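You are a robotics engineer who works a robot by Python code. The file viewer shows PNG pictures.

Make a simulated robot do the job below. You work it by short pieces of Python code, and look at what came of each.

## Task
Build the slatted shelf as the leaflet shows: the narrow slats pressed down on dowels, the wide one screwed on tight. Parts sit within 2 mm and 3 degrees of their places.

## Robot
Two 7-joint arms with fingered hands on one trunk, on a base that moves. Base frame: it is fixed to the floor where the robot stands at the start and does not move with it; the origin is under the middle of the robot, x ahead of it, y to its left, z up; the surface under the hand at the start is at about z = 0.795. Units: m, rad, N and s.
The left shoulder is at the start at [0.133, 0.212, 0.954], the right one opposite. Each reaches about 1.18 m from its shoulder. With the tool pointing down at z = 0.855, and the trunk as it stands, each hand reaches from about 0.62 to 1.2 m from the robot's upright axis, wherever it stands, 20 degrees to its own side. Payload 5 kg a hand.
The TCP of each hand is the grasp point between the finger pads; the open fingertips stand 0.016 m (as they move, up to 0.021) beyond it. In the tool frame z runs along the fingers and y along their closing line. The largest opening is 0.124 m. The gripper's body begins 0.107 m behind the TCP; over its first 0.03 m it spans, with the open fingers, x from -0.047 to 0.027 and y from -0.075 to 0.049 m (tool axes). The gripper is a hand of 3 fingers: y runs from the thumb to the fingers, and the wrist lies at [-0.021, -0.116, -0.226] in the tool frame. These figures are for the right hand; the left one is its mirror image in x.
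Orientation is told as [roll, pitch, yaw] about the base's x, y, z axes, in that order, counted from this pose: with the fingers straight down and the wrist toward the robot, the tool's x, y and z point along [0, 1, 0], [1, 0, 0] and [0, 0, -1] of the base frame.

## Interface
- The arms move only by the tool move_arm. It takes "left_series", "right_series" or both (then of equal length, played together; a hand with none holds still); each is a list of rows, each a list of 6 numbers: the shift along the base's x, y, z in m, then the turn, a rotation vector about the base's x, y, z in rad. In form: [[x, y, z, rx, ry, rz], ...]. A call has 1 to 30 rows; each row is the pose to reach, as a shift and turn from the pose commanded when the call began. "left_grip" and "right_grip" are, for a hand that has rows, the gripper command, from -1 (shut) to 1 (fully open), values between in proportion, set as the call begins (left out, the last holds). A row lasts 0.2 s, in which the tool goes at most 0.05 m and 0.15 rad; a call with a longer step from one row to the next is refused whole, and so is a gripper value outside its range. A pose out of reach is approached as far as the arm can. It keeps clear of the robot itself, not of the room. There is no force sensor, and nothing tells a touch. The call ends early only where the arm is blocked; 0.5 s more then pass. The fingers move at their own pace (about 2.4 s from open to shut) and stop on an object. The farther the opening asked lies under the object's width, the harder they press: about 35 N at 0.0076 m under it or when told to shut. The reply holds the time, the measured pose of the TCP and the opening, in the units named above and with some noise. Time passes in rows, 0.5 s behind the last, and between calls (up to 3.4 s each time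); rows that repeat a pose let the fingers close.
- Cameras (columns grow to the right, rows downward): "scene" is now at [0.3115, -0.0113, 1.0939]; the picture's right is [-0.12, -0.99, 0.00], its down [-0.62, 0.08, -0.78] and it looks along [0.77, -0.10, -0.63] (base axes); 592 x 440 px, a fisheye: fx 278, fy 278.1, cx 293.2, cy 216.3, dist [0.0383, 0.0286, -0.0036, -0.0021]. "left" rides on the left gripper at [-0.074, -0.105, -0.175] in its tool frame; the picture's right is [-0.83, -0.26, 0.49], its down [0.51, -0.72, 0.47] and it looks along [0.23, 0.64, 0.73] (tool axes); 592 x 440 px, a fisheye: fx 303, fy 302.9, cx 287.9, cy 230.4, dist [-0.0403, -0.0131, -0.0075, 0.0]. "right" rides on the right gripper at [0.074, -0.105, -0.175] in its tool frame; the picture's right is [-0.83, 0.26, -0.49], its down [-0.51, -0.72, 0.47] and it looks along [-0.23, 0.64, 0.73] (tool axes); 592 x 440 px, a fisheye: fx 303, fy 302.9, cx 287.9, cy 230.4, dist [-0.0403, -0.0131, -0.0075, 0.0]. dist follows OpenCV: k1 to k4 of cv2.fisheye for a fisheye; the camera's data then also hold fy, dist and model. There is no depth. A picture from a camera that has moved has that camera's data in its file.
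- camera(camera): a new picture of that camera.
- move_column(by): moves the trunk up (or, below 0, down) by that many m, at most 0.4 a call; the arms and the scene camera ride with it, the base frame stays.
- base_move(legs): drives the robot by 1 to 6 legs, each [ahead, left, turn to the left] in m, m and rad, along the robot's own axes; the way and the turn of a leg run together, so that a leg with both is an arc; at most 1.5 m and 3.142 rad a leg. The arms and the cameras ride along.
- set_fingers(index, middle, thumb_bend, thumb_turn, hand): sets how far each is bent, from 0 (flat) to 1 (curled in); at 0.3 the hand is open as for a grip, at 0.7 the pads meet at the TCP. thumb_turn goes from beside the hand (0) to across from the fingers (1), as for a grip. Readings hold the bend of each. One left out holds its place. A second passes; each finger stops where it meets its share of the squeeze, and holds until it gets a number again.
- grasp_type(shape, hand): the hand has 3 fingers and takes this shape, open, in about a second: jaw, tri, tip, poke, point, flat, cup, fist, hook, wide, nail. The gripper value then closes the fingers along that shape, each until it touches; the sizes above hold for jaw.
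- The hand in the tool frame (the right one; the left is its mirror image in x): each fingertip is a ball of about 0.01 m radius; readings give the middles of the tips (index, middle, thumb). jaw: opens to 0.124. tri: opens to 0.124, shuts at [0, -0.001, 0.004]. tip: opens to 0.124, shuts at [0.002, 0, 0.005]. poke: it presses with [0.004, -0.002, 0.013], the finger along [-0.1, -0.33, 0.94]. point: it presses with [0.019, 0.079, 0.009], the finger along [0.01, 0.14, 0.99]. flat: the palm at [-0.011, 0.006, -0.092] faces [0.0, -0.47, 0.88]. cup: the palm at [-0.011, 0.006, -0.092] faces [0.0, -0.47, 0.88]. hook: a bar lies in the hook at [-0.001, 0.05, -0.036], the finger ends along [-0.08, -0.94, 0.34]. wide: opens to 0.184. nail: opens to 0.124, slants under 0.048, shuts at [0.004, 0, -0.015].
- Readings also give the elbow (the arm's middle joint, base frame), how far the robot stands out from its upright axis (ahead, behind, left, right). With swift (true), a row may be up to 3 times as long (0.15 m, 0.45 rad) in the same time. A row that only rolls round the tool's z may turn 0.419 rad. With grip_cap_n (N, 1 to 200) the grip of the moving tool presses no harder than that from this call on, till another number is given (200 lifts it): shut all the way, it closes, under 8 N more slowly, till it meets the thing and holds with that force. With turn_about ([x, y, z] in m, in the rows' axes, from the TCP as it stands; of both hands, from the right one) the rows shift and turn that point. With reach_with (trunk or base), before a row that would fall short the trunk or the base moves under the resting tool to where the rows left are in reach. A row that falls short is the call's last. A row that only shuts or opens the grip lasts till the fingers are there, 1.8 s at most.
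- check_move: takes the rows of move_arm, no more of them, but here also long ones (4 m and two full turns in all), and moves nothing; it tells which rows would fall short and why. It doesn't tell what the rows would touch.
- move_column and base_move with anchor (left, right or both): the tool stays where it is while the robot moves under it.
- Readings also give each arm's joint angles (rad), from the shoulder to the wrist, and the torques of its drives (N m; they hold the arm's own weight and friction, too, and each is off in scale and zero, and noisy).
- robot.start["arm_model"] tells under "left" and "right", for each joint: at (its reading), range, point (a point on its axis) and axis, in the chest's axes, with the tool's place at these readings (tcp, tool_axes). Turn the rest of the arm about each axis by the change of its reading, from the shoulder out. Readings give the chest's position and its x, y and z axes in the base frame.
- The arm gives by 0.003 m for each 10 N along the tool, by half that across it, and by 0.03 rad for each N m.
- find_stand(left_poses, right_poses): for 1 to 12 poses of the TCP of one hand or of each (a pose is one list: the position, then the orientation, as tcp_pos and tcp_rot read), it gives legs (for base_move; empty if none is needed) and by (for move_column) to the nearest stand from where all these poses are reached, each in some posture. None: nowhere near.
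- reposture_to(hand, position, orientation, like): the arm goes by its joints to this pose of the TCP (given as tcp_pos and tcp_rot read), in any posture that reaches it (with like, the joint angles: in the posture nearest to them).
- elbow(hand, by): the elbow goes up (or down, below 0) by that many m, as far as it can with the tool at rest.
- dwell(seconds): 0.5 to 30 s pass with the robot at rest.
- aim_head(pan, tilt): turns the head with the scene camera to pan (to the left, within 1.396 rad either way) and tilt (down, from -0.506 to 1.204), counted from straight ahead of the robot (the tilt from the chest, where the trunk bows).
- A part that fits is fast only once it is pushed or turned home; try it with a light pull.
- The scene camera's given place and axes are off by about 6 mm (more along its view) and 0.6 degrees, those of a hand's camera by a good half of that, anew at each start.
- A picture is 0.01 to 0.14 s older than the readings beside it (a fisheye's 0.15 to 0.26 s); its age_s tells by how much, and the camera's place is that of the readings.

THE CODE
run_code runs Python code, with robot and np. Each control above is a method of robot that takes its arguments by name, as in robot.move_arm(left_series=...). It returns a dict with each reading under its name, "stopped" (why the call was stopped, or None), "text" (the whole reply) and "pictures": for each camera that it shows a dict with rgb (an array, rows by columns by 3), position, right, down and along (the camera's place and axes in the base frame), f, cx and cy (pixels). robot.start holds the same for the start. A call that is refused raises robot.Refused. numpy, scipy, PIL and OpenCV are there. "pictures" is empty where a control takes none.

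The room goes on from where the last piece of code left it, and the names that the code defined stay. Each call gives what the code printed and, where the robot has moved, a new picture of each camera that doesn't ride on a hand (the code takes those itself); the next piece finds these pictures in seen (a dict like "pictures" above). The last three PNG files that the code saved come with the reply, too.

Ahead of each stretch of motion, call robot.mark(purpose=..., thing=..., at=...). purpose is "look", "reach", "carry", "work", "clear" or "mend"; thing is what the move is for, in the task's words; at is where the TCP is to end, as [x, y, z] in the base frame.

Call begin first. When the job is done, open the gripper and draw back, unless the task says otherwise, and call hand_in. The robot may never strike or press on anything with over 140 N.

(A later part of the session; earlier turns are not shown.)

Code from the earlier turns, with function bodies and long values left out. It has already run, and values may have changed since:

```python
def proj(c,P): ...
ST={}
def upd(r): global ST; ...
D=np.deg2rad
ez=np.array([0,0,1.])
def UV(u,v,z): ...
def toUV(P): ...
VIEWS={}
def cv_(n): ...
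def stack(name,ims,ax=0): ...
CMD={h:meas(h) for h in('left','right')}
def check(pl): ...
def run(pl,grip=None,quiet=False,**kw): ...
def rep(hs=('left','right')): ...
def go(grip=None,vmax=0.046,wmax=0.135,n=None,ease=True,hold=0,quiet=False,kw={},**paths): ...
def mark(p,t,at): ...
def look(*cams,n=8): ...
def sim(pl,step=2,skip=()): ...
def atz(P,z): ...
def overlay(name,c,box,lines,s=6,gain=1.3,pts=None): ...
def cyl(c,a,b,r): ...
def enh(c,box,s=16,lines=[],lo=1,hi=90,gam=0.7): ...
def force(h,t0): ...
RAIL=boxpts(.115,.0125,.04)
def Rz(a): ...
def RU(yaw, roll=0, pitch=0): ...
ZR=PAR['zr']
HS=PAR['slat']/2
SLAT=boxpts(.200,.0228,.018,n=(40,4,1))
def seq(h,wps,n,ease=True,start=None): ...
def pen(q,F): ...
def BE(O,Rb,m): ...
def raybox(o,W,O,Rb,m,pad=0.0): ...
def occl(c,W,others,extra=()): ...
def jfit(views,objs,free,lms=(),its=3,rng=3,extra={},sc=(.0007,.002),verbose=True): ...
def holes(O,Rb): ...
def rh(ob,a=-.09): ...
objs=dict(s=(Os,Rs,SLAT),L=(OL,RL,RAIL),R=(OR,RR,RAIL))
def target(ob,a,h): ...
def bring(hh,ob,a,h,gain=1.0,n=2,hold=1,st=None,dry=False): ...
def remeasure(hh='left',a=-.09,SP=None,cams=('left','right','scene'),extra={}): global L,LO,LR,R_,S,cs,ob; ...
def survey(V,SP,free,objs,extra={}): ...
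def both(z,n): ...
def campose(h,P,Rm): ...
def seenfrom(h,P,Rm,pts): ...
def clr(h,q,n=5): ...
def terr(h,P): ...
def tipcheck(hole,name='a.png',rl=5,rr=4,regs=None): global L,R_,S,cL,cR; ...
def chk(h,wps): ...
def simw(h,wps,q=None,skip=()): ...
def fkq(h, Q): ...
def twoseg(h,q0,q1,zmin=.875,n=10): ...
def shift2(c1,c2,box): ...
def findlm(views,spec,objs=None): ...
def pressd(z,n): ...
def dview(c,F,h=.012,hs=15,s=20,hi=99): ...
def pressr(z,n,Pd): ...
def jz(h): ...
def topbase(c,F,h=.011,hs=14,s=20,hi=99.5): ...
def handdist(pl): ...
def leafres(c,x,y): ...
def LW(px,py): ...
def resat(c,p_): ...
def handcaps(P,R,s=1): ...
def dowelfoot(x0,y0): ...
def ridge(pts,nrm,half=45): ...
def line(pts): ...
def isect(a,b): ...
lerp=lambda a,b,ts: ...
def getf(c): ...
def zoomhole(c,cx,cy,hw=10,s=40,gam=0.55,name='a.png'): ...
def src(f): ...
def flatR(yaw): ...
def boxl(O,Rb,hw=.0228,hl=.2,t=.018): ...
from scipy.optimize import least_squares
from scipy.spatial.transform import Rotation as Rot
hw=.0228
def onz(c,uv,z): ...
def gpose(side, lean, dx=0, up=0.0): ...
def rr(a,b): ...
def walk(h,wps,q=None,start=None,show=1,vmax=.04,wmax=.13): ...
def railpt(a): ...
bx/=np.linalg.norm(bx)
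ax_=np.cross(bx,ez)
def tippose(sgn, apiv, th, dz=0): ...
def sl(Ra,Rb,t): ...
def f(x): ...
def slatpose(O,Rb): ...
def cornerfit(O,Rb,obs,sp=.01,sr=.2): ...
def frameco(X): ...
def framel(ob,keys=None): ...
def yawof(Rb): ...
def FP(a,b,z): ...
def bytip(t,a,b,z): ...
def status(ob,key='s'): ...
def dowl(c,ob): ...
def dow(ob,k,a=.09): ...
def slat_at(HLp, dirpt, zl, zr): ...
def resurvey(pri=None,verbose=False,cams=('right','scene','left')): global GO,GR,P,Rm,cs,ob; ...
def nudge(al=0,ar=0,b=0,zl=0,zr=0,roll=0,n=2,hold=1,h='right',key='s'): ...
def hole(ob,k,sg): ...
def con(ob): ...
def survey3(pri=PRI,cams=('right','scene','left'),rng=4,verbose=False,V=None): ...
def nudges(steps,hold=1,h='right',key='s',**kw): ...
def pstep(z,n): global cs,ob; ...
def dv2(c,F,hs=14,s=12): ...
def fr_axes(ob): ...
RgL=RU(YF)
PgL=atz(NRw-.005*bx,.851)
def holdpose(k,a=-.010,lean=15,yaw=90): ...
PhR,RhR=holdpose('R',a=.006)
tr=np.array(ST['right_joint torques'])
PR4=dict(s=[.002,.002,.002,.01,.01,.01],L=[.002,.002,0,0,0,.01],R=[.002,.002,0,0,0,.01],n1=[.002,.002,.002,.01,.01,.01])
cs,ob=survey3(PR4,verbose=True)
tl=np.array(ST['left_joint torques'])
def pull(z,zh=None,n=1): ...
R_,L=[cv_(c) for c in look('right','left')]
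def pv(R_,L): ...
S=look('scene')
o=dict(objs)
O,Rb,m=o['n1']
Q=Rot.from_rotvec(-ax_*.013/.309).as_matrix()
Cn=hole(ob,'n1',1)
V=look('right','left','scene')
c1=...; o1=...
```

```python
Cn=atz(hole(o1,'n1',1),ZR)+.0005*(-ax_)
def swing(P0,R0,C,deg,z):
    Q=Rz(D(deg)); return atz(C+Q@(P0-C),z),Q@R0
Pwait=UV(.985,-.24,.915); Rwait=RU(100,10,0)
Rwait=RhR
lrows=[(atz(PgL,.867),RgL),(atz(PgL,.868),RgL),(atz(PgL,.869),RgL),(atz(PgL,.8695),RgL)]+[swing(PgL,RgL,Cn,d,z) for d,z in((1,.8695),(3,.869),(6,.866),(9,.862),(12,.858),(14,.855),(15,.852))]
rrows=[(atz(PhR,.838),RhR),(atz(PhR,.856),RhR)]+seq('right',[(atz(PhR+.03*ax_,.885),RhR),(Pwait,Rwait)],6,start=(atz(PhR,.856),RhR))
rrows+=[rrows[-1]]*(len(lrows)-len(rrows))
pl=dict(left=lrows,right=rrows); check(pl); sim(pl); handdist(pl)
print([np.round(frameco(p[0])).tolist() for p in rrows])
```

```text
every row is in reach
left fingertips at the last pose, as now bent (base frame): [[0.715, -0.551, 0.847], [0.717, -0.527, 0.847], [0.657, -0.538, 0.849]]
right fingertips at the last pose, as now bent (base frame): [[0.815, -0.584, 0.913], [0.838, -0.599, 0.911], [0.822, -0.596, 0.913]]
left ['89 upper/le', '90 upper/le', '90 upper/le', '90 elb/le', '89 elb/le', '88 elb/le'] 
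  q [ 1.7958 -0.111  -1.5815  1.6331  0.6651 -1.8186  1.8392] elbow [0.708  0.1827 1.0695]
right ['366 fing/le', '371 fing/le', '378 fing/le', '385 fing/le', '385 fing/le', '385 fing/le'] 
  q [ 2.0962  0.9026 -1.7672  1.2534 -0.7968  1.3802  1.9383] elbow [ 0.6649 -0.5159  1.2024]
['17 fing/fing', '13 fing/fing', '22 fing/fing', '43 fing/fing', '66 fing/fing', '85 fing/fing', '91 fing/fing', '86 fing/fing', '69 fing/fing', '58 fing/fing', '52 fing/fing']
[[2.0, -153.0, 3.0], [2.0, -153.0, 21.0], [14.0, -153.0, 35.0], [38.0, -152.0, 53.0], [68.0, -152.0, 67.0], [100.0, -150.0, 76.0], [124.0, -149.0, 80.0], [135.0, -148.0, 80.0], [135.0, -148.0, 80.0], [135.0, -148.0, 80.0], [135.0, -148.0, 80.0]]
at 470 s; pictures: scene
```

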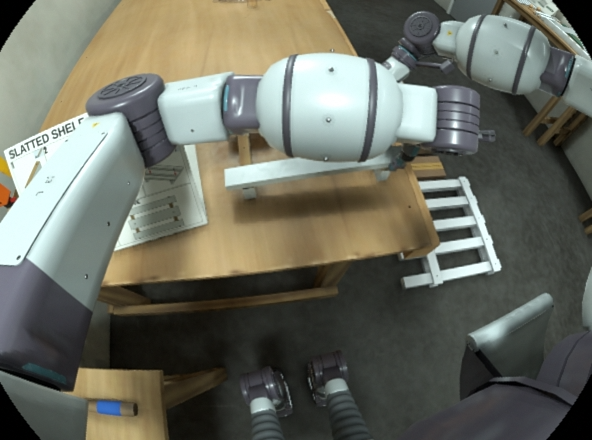

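```python
lrows=[swing(PgL,RgL,Cn,d,z) for d,z in((0,.8685),(1,.8685),(1.9,.8685),(2,.869),(2.2,.869),(3.5,.869),(6,.867),(9,.862),(12,.858),(14,.855),(15,.852),(15,.852))]
rrows=[(atz(PhR,.832),RhR),(atz(PhR,.840),RhR),(atz(PhR,.846),RhR),(atz(PhR+.003*ax_,.860),RhR)]+seq('right',[(atz(PhR+.035*ax_,.885),RhR),(Pwait,Rwait)],6,start=(atz(PhR+.003*ax_,.860),RhR))
rrows+=[rrows[-1]]*(len(lrows)-len(rrows))
pl=dict(left=lrows,right=rrows); handdist(pl)
mark('mend','first narrow slat',lrows[-1][0])
run(pl)
V=look('right','left','scene')
o=dict(objs); O,Rb,m=objs['n1']; Q=Rz(D(15)); o['n1']=(Cn+Q@(O-Cn),Q@Rb,m)
PR5=dict(s=[.003,.003,.0005,.005,.005,.02],L=[.003,.003,0,0,0,.02],R=[.003,.003,0,0,0,.03],n1=[.005,.005,.002,.02,.02,.03])
c1,o1=jfit2(V,{k:o[k] for k in PR5},PR5,[],rng=6,its=5,sc=(.0015,.003),con=con)
def summ(o1):
    for k in o1: print(k,frameco(o1[k][0]),np.round(np.degrees([o1[k][1][:,2]@ax_,o1[k][1][:,2]@bx]),2),round(yawof(o1[k][1]),2))
    print('n1 holes',frameco(hole(o1,'n1',1)),frameco(hole(o1,'n1',-1)),'dowels',frameco(dow(o1,'L',-.09)),frameco(dow(o1,'R',-.09)))
summ(o1)
overlay('a.png',c1[0],(0,0,592,440),framel(o1),s=2);overlay('b.png',c1[1],(0,0,592,440),framel(o1),s=2); overlay('c.png',c1[2],(210,90,430,215),framel(o1),s=6,gain=1);
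```

```text
['19 fing/fing', '12 fing/fing', '7 fing/fing', '6 fing/fing', '14 fing/fing', '28 fing/fing', '41 fing/fing', '53 fing/fing', '58 fing/fing', '58 fing/fing', '52 fing/fing', '52 fing/fing']
left t 473.5 uv [ 0.8371 -0.2478  0.8617] rpy [-0.17  0.   -4.13] err mm [-1.  -3.2  9.7] mrad [-2.9 -0.9 -1.4] w 0.0361 
   q [ 1.801 -0.113 -1.567  1.644  0.67  -1.834  1.838] elbow uv [0.7119 0.1815 1.072 ] tq [43.91 -0.54 15.15 -0.69 -0.88 -0.64  0.24]
right t 473.5 uv [ 0.9849 -0.2407  0.9153] rpy [14.78 -0.11 70.99] err mm [-0.1 -0.7  0.3] mrad [-2.4 -3.9  1.2] w 0.0001 
   q [ 2.103  0.908 -1.772  1.267 -0.801  1.374  1.944] elbow uv [ 0.6686 -0.5202  1.2024] tq [32.05 -1.42 13.8  -1.71  1.64  0.32  0.25]
['R139', 'L139', 'S139']
[('R139', 's', 20, 0.64), ('R139', 'L', 10, 0.65), ('R139', 'R', 5, 0.37), ('R139', 'n1', 26, 0.42), ('L139', 's', 3, 0.86), ('L139', 'L', 1, 0.52), ('L139', 'R', 3, 0.1), ('L139', 'n1', 35, 0.13), ('S139', 'L', 10, 0.52), ('S139', 'R', 6, 0.61), ('S139', 'n1', 66, 0.07)]
lm []
cams [[-2.1, -0.8, 0.0, 1.0, -4.9, -2.6], [-0.7, 0.2, 0.3, -0.9, -0.7, -1.1], [0.6, 2.1, 0.5, -6.0, 0.5, 3.8]]
s sd [1.06 1.   0.48 4.98 4.46 2.93]
L sd [1.11 0.92 0.   0.   0.   4.66]
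R sd [ 1.08  1.06  0.    0.    0.   11.46]
n1 sd [0.92 0.99 0.97 9.58 3.91 2.74]
s [89.8  4.2 18.2] [1.   0.13] 89.57
L [  0.7 156.8  -0. ] [ 0. -0.] 1.32
R [  -1.5 -154.7   -0. ] [ 0. -0.] 2.67
n1 [-52.3   4.5  19.8] [2.01 0.42] 103.58
n1 holes [-89.2 154.7   2. ] [ -16.6 -146.     1.6] dowels [-89.2 154.7  -0. ] [ -91.4 -158.9   -0. ]
at 473 s; pictures: scene, a.png, b.png, c.png
```

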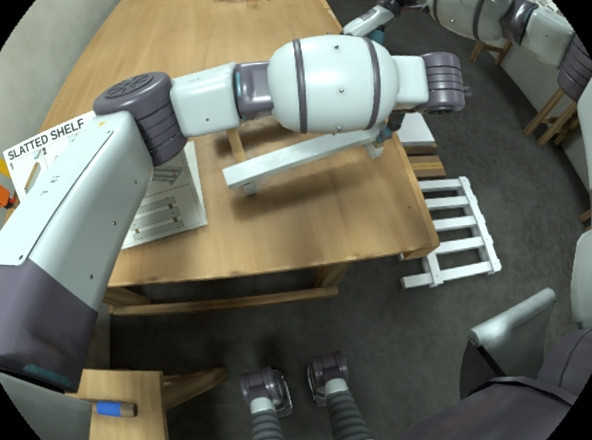

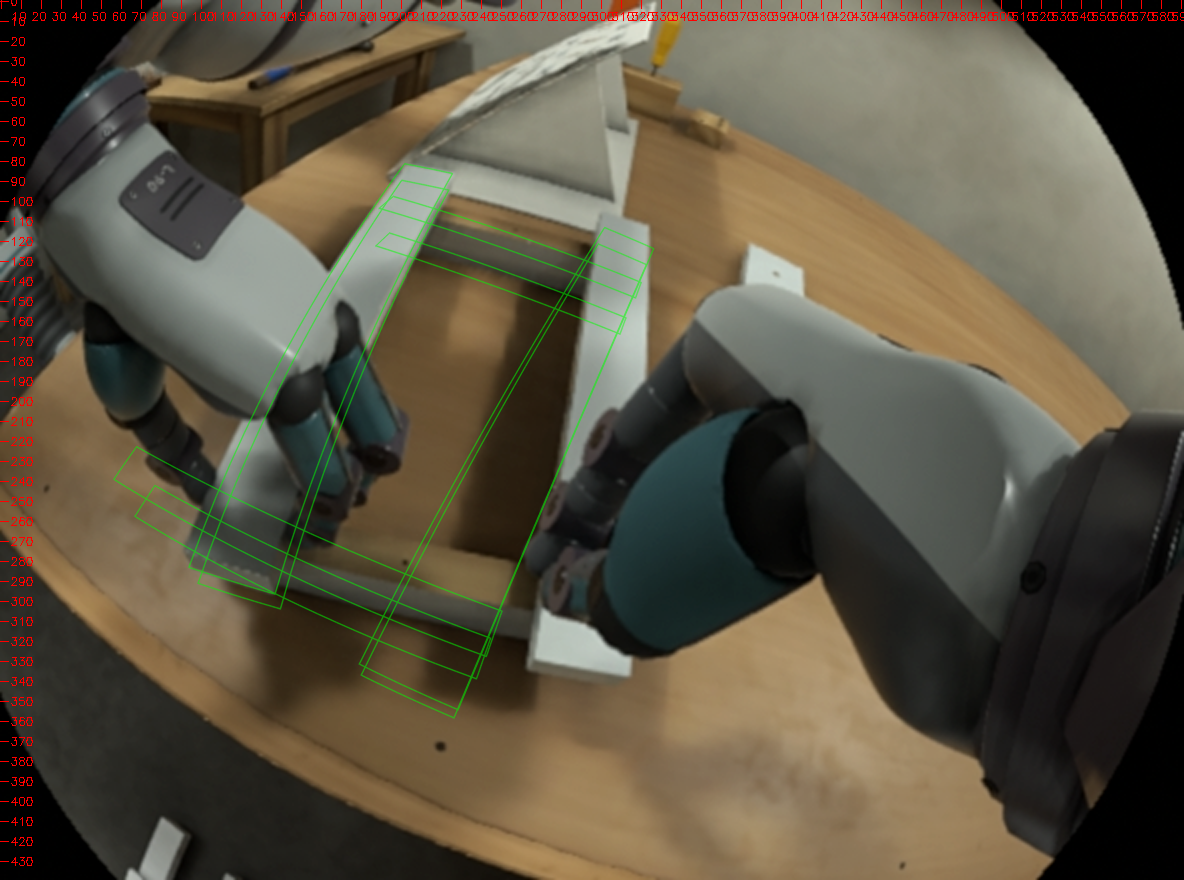

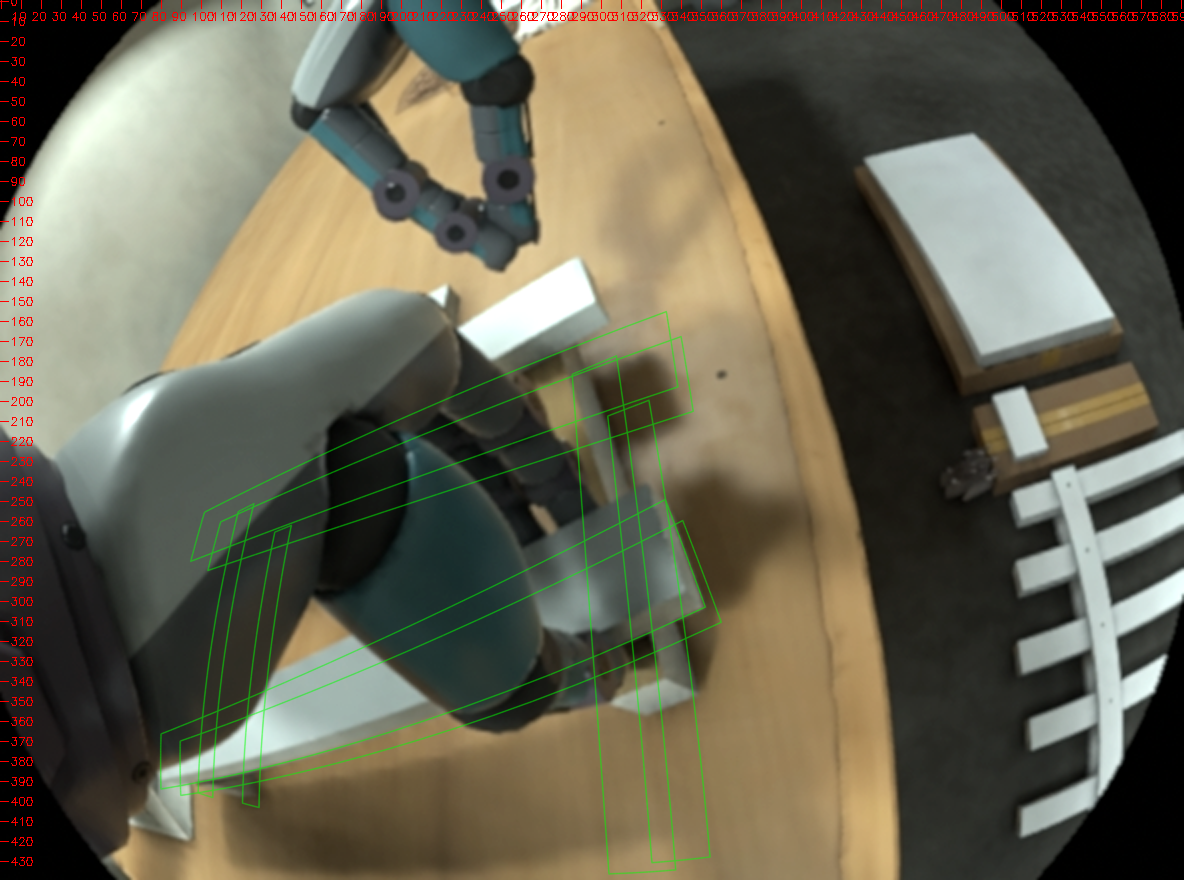

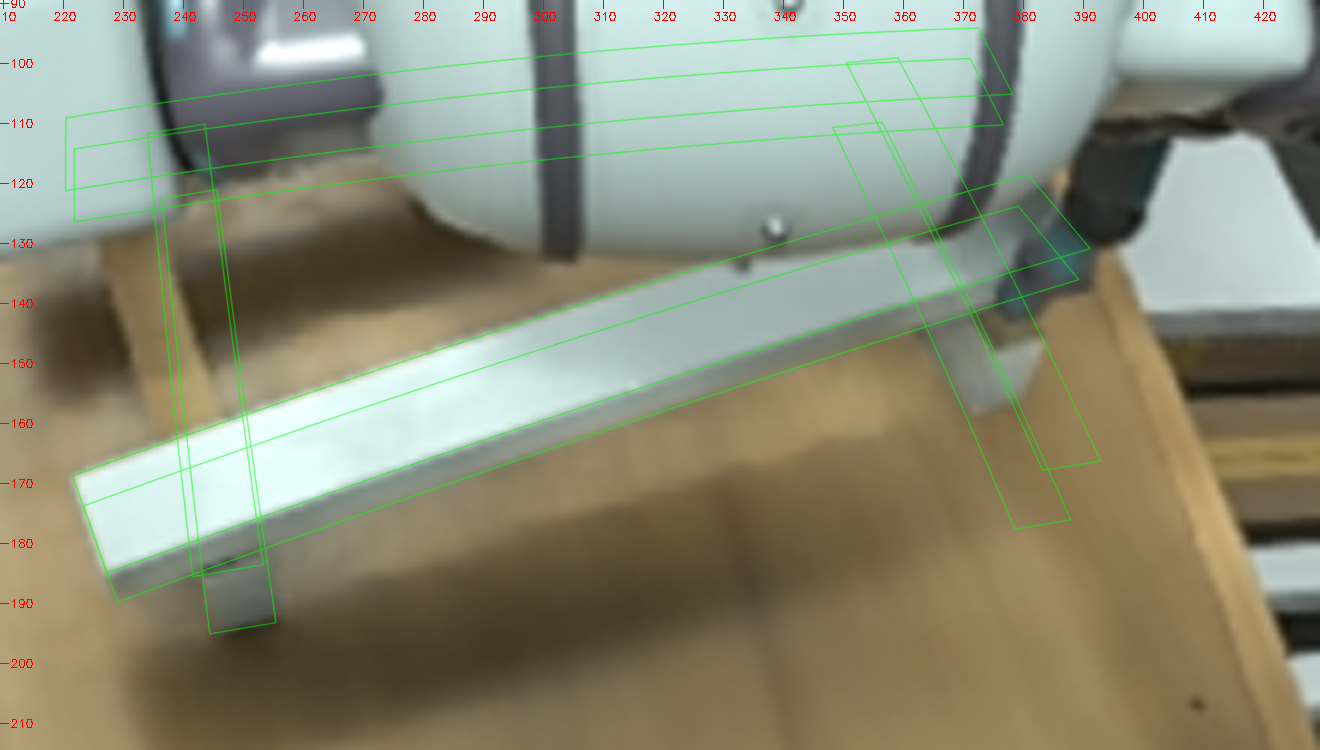

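```python
def rotobj(t,deg,C,sh=0):
    Q=Rz(D(deg)); return (C+Q@(t[0]-C)+sh,Q@t[1],t[2])
Rv,Lv,Sv=[cv_(v) for v in V]
pR=onz(Rv,[202.5,280.5],ZR); pL=onz(Rv,[272,114.5],ZR); print('pilot holes',frameco(pR),frameco(pL),np.linalg.norm(pR-pL))
c2=[onz(Rv,u,ZR+.018) for u in([264,329],[315,337],[299.5,106.5],[324,111])]; print(frameco(np.array(c2)))
o=dict(objs)
mid0=(objs['L'][0]+objs['R'][0])/2; ang=np.degrees(np.arctan2((pR-pL)@ax_,-(pR-pL)@bx))-1.0; print(ang)
for k in('L','R','s'): o[k]=rotobj(objs[k],ang,mid0,(pR+pL)/2-mid0)
o['n1']=rotobj(objs['n1'],14.5,Cn,dow(o,'L',-.09)-Cn)
O,Rb,m=o['n1']; C2=hole(o,'n1',1); Q=Rot.from_rotvec(Rb[:,1]*.011/.309).as_matrix(); o['n1']=(C2+Q@(O-C2),Q@Rb,m); print(frameco(hole(o,'n1',-1)))
c1,o1=jfit2(V,{k:o[k] for k in PR5},dict(s=[.003,.003,.002,.02,.02,.03],L=[.003,.003,.001,.02,.02,.03],R=[.003,.003,.001,.02,.02,.03],n1=[.005,.005,.002,.03,.03,.03]),[],rng=7,its=6,sc=(.0015,.003),con=con)
summ(o1)
overlay('a.png',c1[0],(60,60,360,360),framel(o1),s=4);overlay('b.png',c1[1],(60,110,400,420),framel(o1),s=3); overlay('c.png',c1[2],(210,90,430,215),framel(o1),s=6,gain=1);
```

```text
pilot holes [  63.6 -132.6    0. ] [ 26.5 195.5   0. ] 0.3302145515705053
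[[ 134.8 -161.5   18. ]
 [ 181.3 -151.6   18. ]
 [  63.8  227.1   18. ]
 [ 106.7  247.2   18. ]]
5.446656431445937
[  20.1 -124.6   11.1]
[('R139', 's', 5, 0.34), ('R139', 'L', 21, 0.07), ('R139', 'R', 10, 0.62), ('R139', 'n1', 6, 0.14), ('L139', 's', 15, 0.49), ('L139', 'R', 7, 0.26), ('S139', 'L', 16, 0.19), ('S139', 'R', 12, 0.47), ('S139', 'n1', 23, 0.53)]
lm []
cams [[-0.4, -0.3, 0.6, 0.2, -1.3, -1.4], [-1.0, -1.2, -0.5, 1.9, -1.1, 1.8], [-1.5, 1.1, -0.9, -1.9, -3.2, -1.4]]
s sd [ 1.01  1.07  0.89 10.8   4.7   5.85]
L sd [ 1.57  1.01  0.78 15.81  9.51  6.71]
R sd [ 1.2   0.99  0.84 18.54 12.18  5.29]
n1 sd [ 1.23  2.65  1.22 24.64  5.76 17.95]
s [135.5  39.3  19.1] [0.83 0.73] 96.38
L [ 28.8 181.1  -0.3] [-0.87 -0.11] 7.48
R [  63.  -125.    -1.6] [-0.16  0.03] 6.62
n1 [-19.5  21.6  27.8] [0.43 3.71] 105.3
n1 holes [-60.4 169.4   0.5] [  21.1 -128.5   19.2] dowels [-60.4 169.4  -1.7] [ -26.4 -135.4   -1.8]
at 473 s; pictures: a.png, b.png, c.png
```

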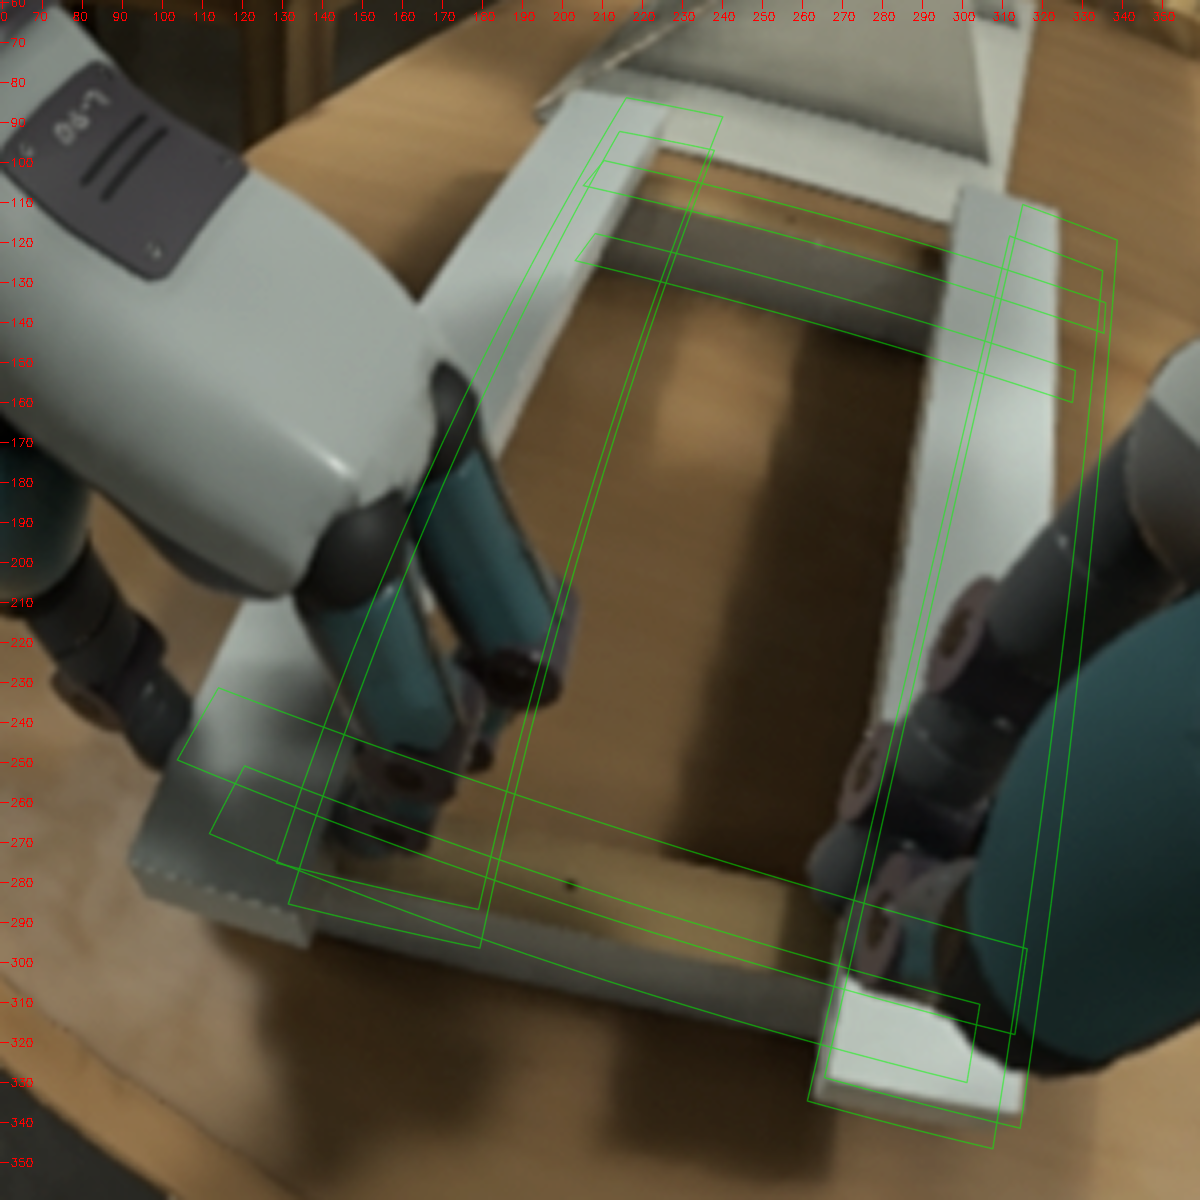

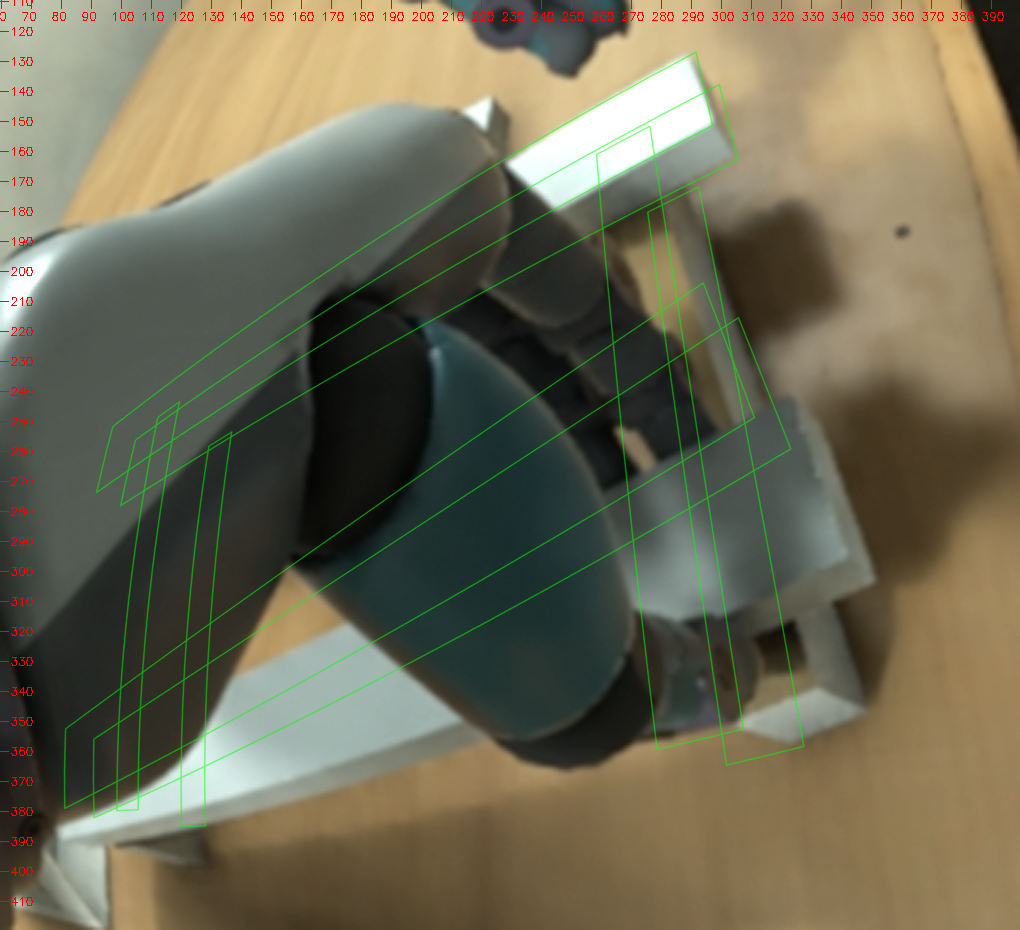

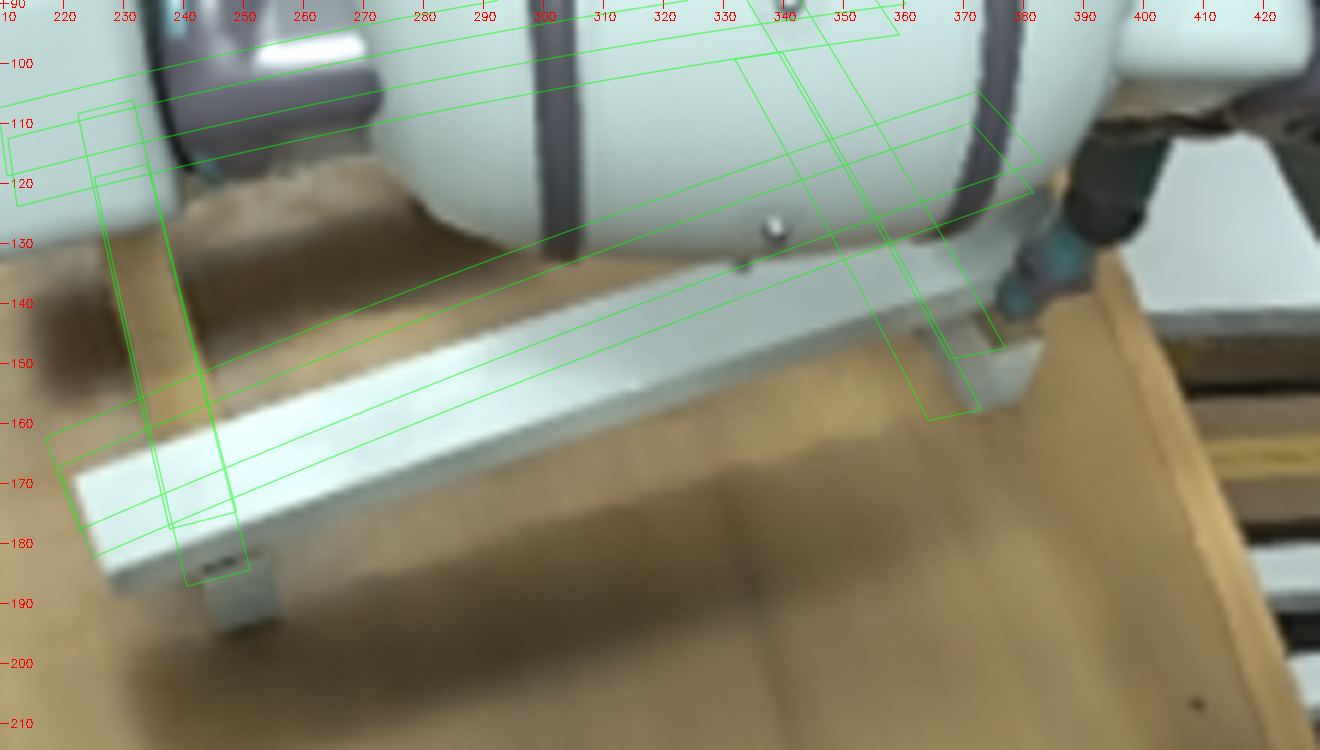

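```python
def linkage(x):
    # x: left near dowel a,b ; yaw L, yaw n2, yaw R, yaw n1 (deg, frame axes) ; n1 right gap (mm)
    def dirv(d): return ax_*np.cos(D(d))+bx*np.sin(D(d))
    def Rm_(d): v=dirv(d); return np.stack([v,np.cross(ez,v),ez],1)
    A=FP(x[0],x[1],0); B=A+.18*dirv(x[2]); C=B-2*HS*dirv(x[3]+90); Dd=C-.18*dirv(x[4])
    R1=Rm_(x[5]+90); R1=R1@Rot.from_rotvec([0,x[6]/(2e3*HS),0]).as_matrix()
    return dict(L=((A+B)/2,Rm_(x[2]),RAIL),R=((C+Dd)/2,Rm_(x[4]),RAIL),s=((B+C)/2+.018*ez,Rm_(x[3]+90),SLAT),n1=(A-HS*R1[:,0]+.018*R1[:,2],R1,SLAT))
def linkfit(obs,x0):
    def f(x):
        o=linkage(x); return np.concatenate([proj(c,o[k][0]+o[k][1]@np.array(p))-np.array(uv) for c,k,p,uv in obs])
    s=least_squares(f,np.array(x0,float),loss='soft_l1'); print(np.round(s.x,1),np.round(s.fun,1)); return linkage(s.x)
o=linkfit([(Rv,'R',[0,0,0],[202,280.7]),(Rv,'L',[0,0,0],[257,113.7]),(Rv,'s',[-.2,hw,0],[264.5,329]),(Rv,'s',[-.2,-hw,0],[314.5,337.3]),(Rv,'s',[.2,hw,0],[300,106]),(Rv,'s',[.2,-hw,0],[324,111.5]),
(Rv,'n1',[-.2,hw,0],[92,274.5]),(Rv,'n1',[-.2,-hw,0],[137.5,286]),(Rv,'n1',[.2,hw,0],[202.5,82]),(Sv,'n1',[.2,-hw,0],[221.7,168.7]),(Sv,'n1',[.2,hw,0],[227.3,185]),(Sv,'R',[-.115,.0125,0],[376,149.5]),(Sv,'R',[-.115,-.0125,0],[384,146.5]),
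(Lv,'s',[-.2,-hw,0],[290,129]),(Lv,'s',[-.2,hw,0],[297,151.5]),(Lv,'n1',[-.2,-hw,0],[319,243]),(Lv,'n1',[-.2,hw,0],[343,294])],[-90,155,10,10,10,14,11])
c1,o1=jfit2(V,o,dict(s=[.003,.003,.002,.02,.02,.03],L=[.003,.003,.001,.02,.02,.03],R=[.003,.003,.001,.02,.02,.03],n1=[.005,.005,.002,.03,.03,.03]),[],rng=4,its=5,sc=(.0015,.003),con=con)
summ(o1)
overlay('a.png',c1[0],(60,60,360,360),framel(o1),s=4);overlay('b.png',c1[1],(60,110,400,420),framel(o1),s=3); overlay('c.png',c1[2],(210,90,430,215),framel(o1),s=6,gain=1);
```

```text
[-82.9 158.2  10.8  10.4  13.7  13.2  11.6] [-1.   0.2 -0.3  1.7  0.5 -0.1 -0.7  0.6 -0.  -0.7  0.1  1.3  0.3  0.6 -1.3  2.1  0.1  1.1 -1.   1.3 -1.1  1.6 -0.6 -0.8 -0.2 -0.5 -1.5 -0.7 -0.2  0.4  0.3 -3.5 -3.7  1.3]
[('R139', 'L', 25, 0.05), ('R139', 'R', 16, 0.09), ('R139', 's', 24, 0.16), ('R139', 'n1', 29, 0.08), ('L139', 'R', 18, 0.13), ('L139', 's', 12, 0.04), ('L139', 'n1', 44, 0.06), ('S139', 'L', 14, 0.14), ('S139', 'R', 9, 0.06), ('S139', 'n1', 61, 0.04)]
lm []
cams [[0.3, 0.6, -0.2, -1.3, 0.2, -1.2], [-0.2, 0.7, -0.9, -0.4, -0.4, -0.0], [-0.7, 0.3, -0.4, -0.1, -1.2, -0.7]]
s sd [1.02 0.95 0.74 8.09 3.98 2.37]
L sd [ 1.12  0.9   0.71 14.09  7.35  3.76]
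R sd [ 0.9   0.92  0.78 12.91  7.84  3.81]
n1 sd [0.89 0.97 0.71 8.65 2.62 2.09]
L [  6.1 174.6   0.4] [0.88 0.27] 10.77
R [  64.  -133.6   -0.5] [0.19 0.22] 13.38
s [123.2  39.3  17.6] [ 0.44 -0.  ] 100.63
n1 [-47.6   7.6  23.8] [1.1  1.93] 102.82
n1 holes [-82.3 157.7   1.4] [ -13.6 -143.8   10.2] dowels [-82.3 157.7   1.8] [ -23.6 -154.4   -0.2]
at 473 s; pictures: a.png, b.png, c.png
```

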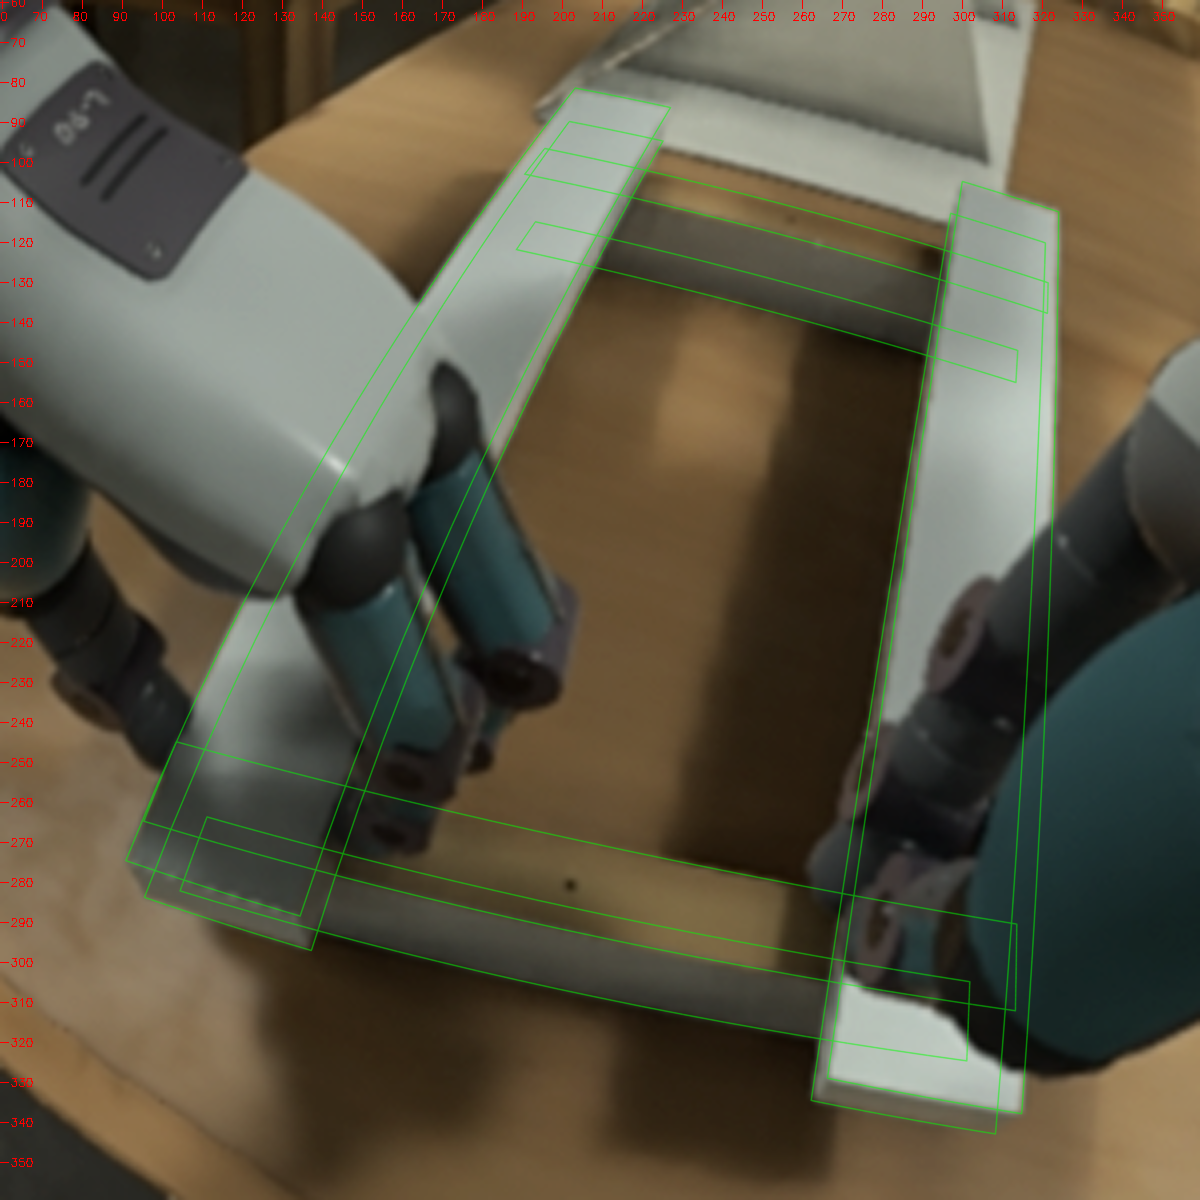

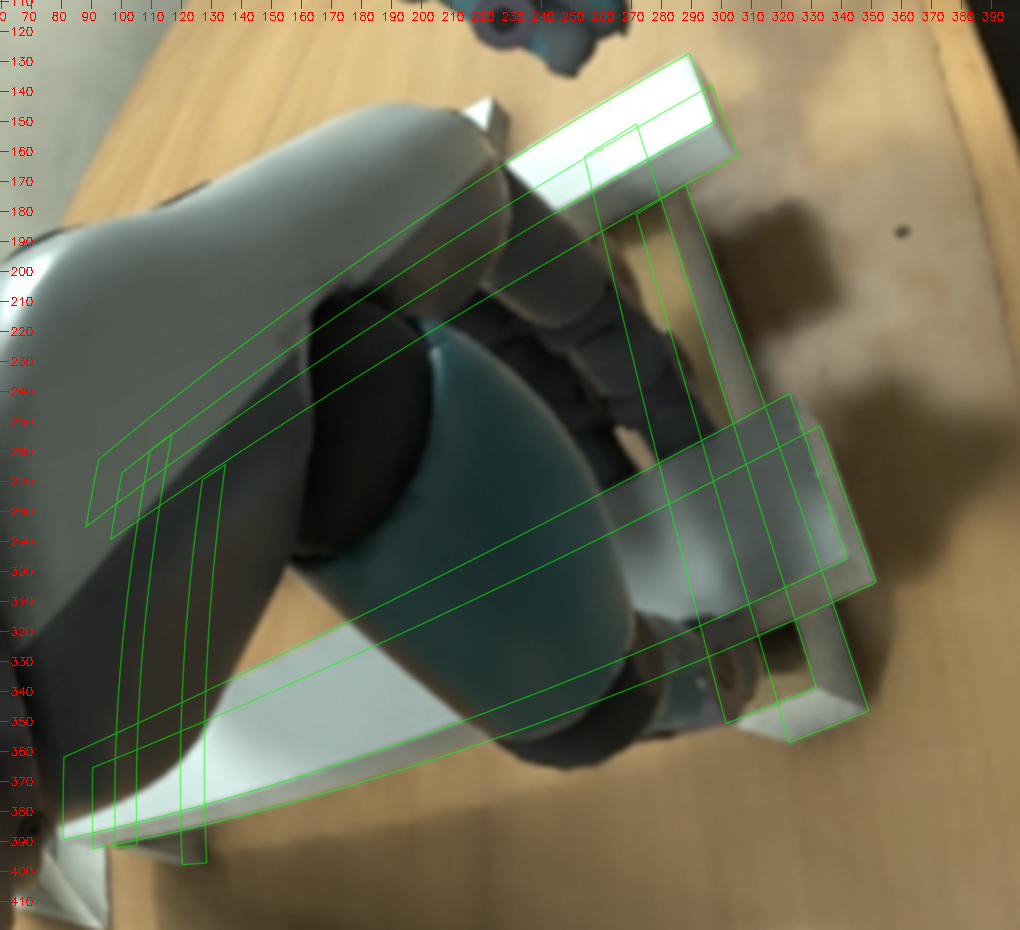

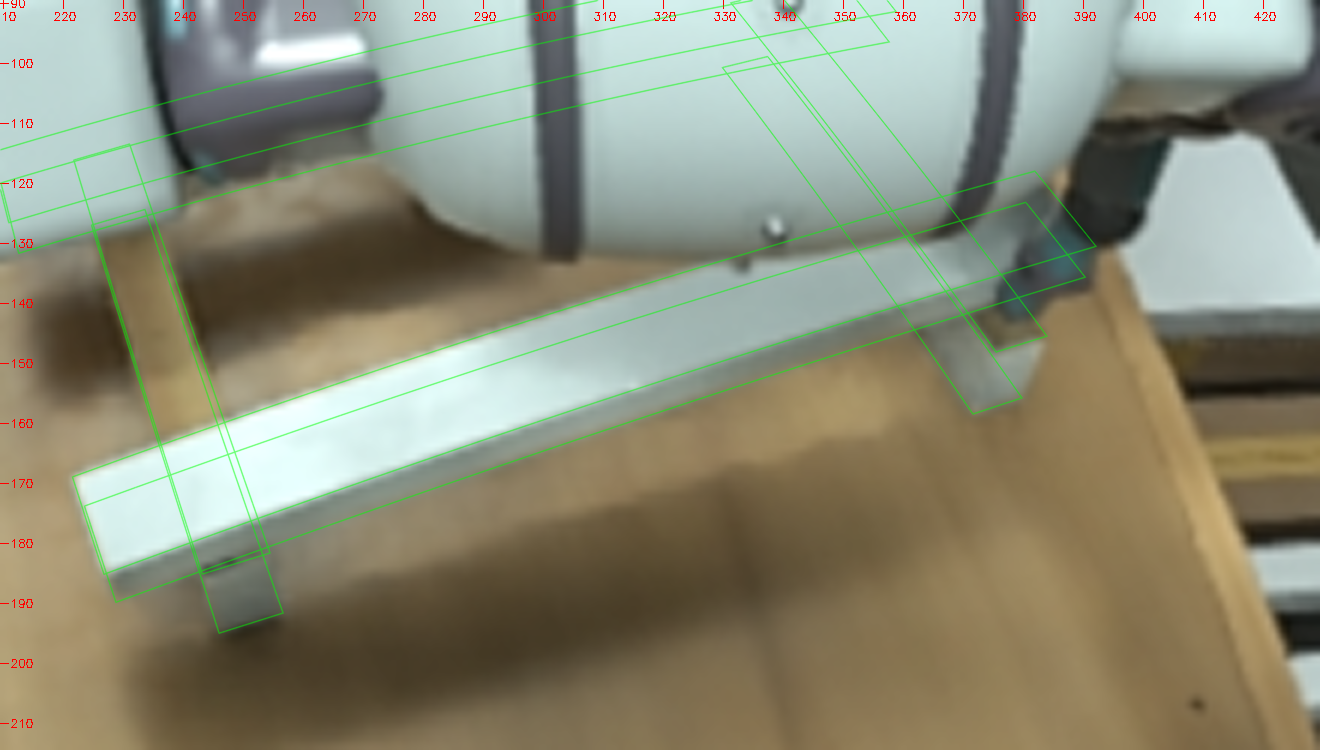

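```python
for k in o1: objs[k]=o1[k]
ob=o1
def holdpose(k,a=.03,lean=12,yaw=90):
    dx=ob[k][1][:,0]*[1,1,0]; dy=np.cross(ez,dx); yf=np.degrees(np.arctan2(*toUV(dx)[[1,0]]))
    Rh=Rot.from_rotvec(dy*D(lean)).as_matrix()@RU(yf+yaw); C=atz(dow(ob,k,a),ZR+.0135)
    return C-Rh@np.array([-.002,0.0,.003]),Rh
PhR,RhR=holdpose('R',a=.030); print(toUV(PhR))
Pl,Rl=CMD['left']
wr=[(PhR+[0,0,.035]+.01*ax_,RhR),(PhR+[0,0,.008],RhR)]
pl=dict(right=seq('right',wr,6),left=[(atz(Pl,z),Rl) for z in(.856,.860,.861,.861,.861,.861)]); check(pl); handdist(pl)
mark('mend','first narrow slat',PhR)
pl={h:p+[p[-1]] for h,p in pl.items()}; run(pl)
PR6=dict(s=[.003,.003,.002,.02,.02,.03],L=[.003,.003,.001,.02,.02,.03],R=[.003,.003,.001,.02,.02,.03],n1=[.005,.005,.002,.03,.03,.03])
def sv6(show=True):
    global cs,ob
    cs,ob=survey3(PR6,cams=('right','left','scene')); summ(ob)
    for k in ob: objs[k]=ob[k]
    d=(hole(ob,'n1',-1)-dow(ob,'R',-.09))*1e3; dx=ob['R'][1][:,0]; print('right hole - dowel (along, across rail, gap)',np.round([d@dx,d@np.cross(ez,dx),d[2]],1))
    if show:
        dl=lambda c: cyl(c,dow(ob,'R',-.09),dow(ob,'R',-.09)+.01*ez,.004)
        overlay('a.png',cs[0],(40,120,340,400),framel(ob)+dl(cs[0]),s=4);overlay('b.png',cs[1],(220,200,400,400),framel(ob)+dl(cs[1]),s=5)
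sv6()
```

```text
[ 0.9408 -0.2202  0.8518]
every row is in reach
left fingertips at the last pose, as now bent (base frame): [[0.713, -0.553, 0.856], [0.716, -0.528, 0.856], [0.655, -0.537, 0.858]]
right fingertips at the last pose, as now bent (base frame): [[0.781, -0.55, 0.857], [0.803, -0.557, 0.855], [0.789, -0.56, 0.858]]
['46 fing/fing', '38 fing/fing', '30 fing/fing', '22 fing/fing', '18 fing/fing', '17 fing/fing']
right t 475.8 uv [ 0.9409 -0.22    0.8609] rpy [11.75  0.06 83.25] err mm [0.2 0.1 1.1] mrad [ 0.2 -4.5 -1.3] w 0.0001 
   q [ 2.046  0.92  -1.791  1.391 -0.857  1.335  1.796] elbow uv [ 0.6644 -0.5261  1.1888] tq [30.48  0.01 13.7  -0.82  1.71  0.43  0.17]
left t 475.8 uv [ 0.8381 -0.2461  0.8619] rpy [ 0.11  0.   -4.07] err mm [-0.  -1.4  0.9] mrad [ 1.9  0.6 -0.4] w 0.0361 
   q [ 1.799 -0.11  -1.567  1.644  0.668 -1.834  1.834] elbow uv [0.713  0.1797 1.0729] tq [50.36 -7.35 22.72  3.92 -0.85 -1.11  0.25]
['R140', 'L140', 'S140']
s [123.4  40.   17.9] [0.52 0.07] 101.13
L [  5.1 174.4   0.3] [0.61 0.2 ] 11.14
R [  65.7 -133.3   -0.6] [0.08 0.6 ] 13.81
n1 [-47.5   7.1  24.2] [1.14 2.04] 103.21
n1 holes [-83.2 157.    1.6] [ -12.5 -144.    10.9] dowels [-83.2 157.    1.3] [ -21.7 -154.8   -0.3]
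right hole - dowel (along, across rail, gap) [11.4  8.2 11.2]
at 476 s; pictures: scene, a.png, b.png
```

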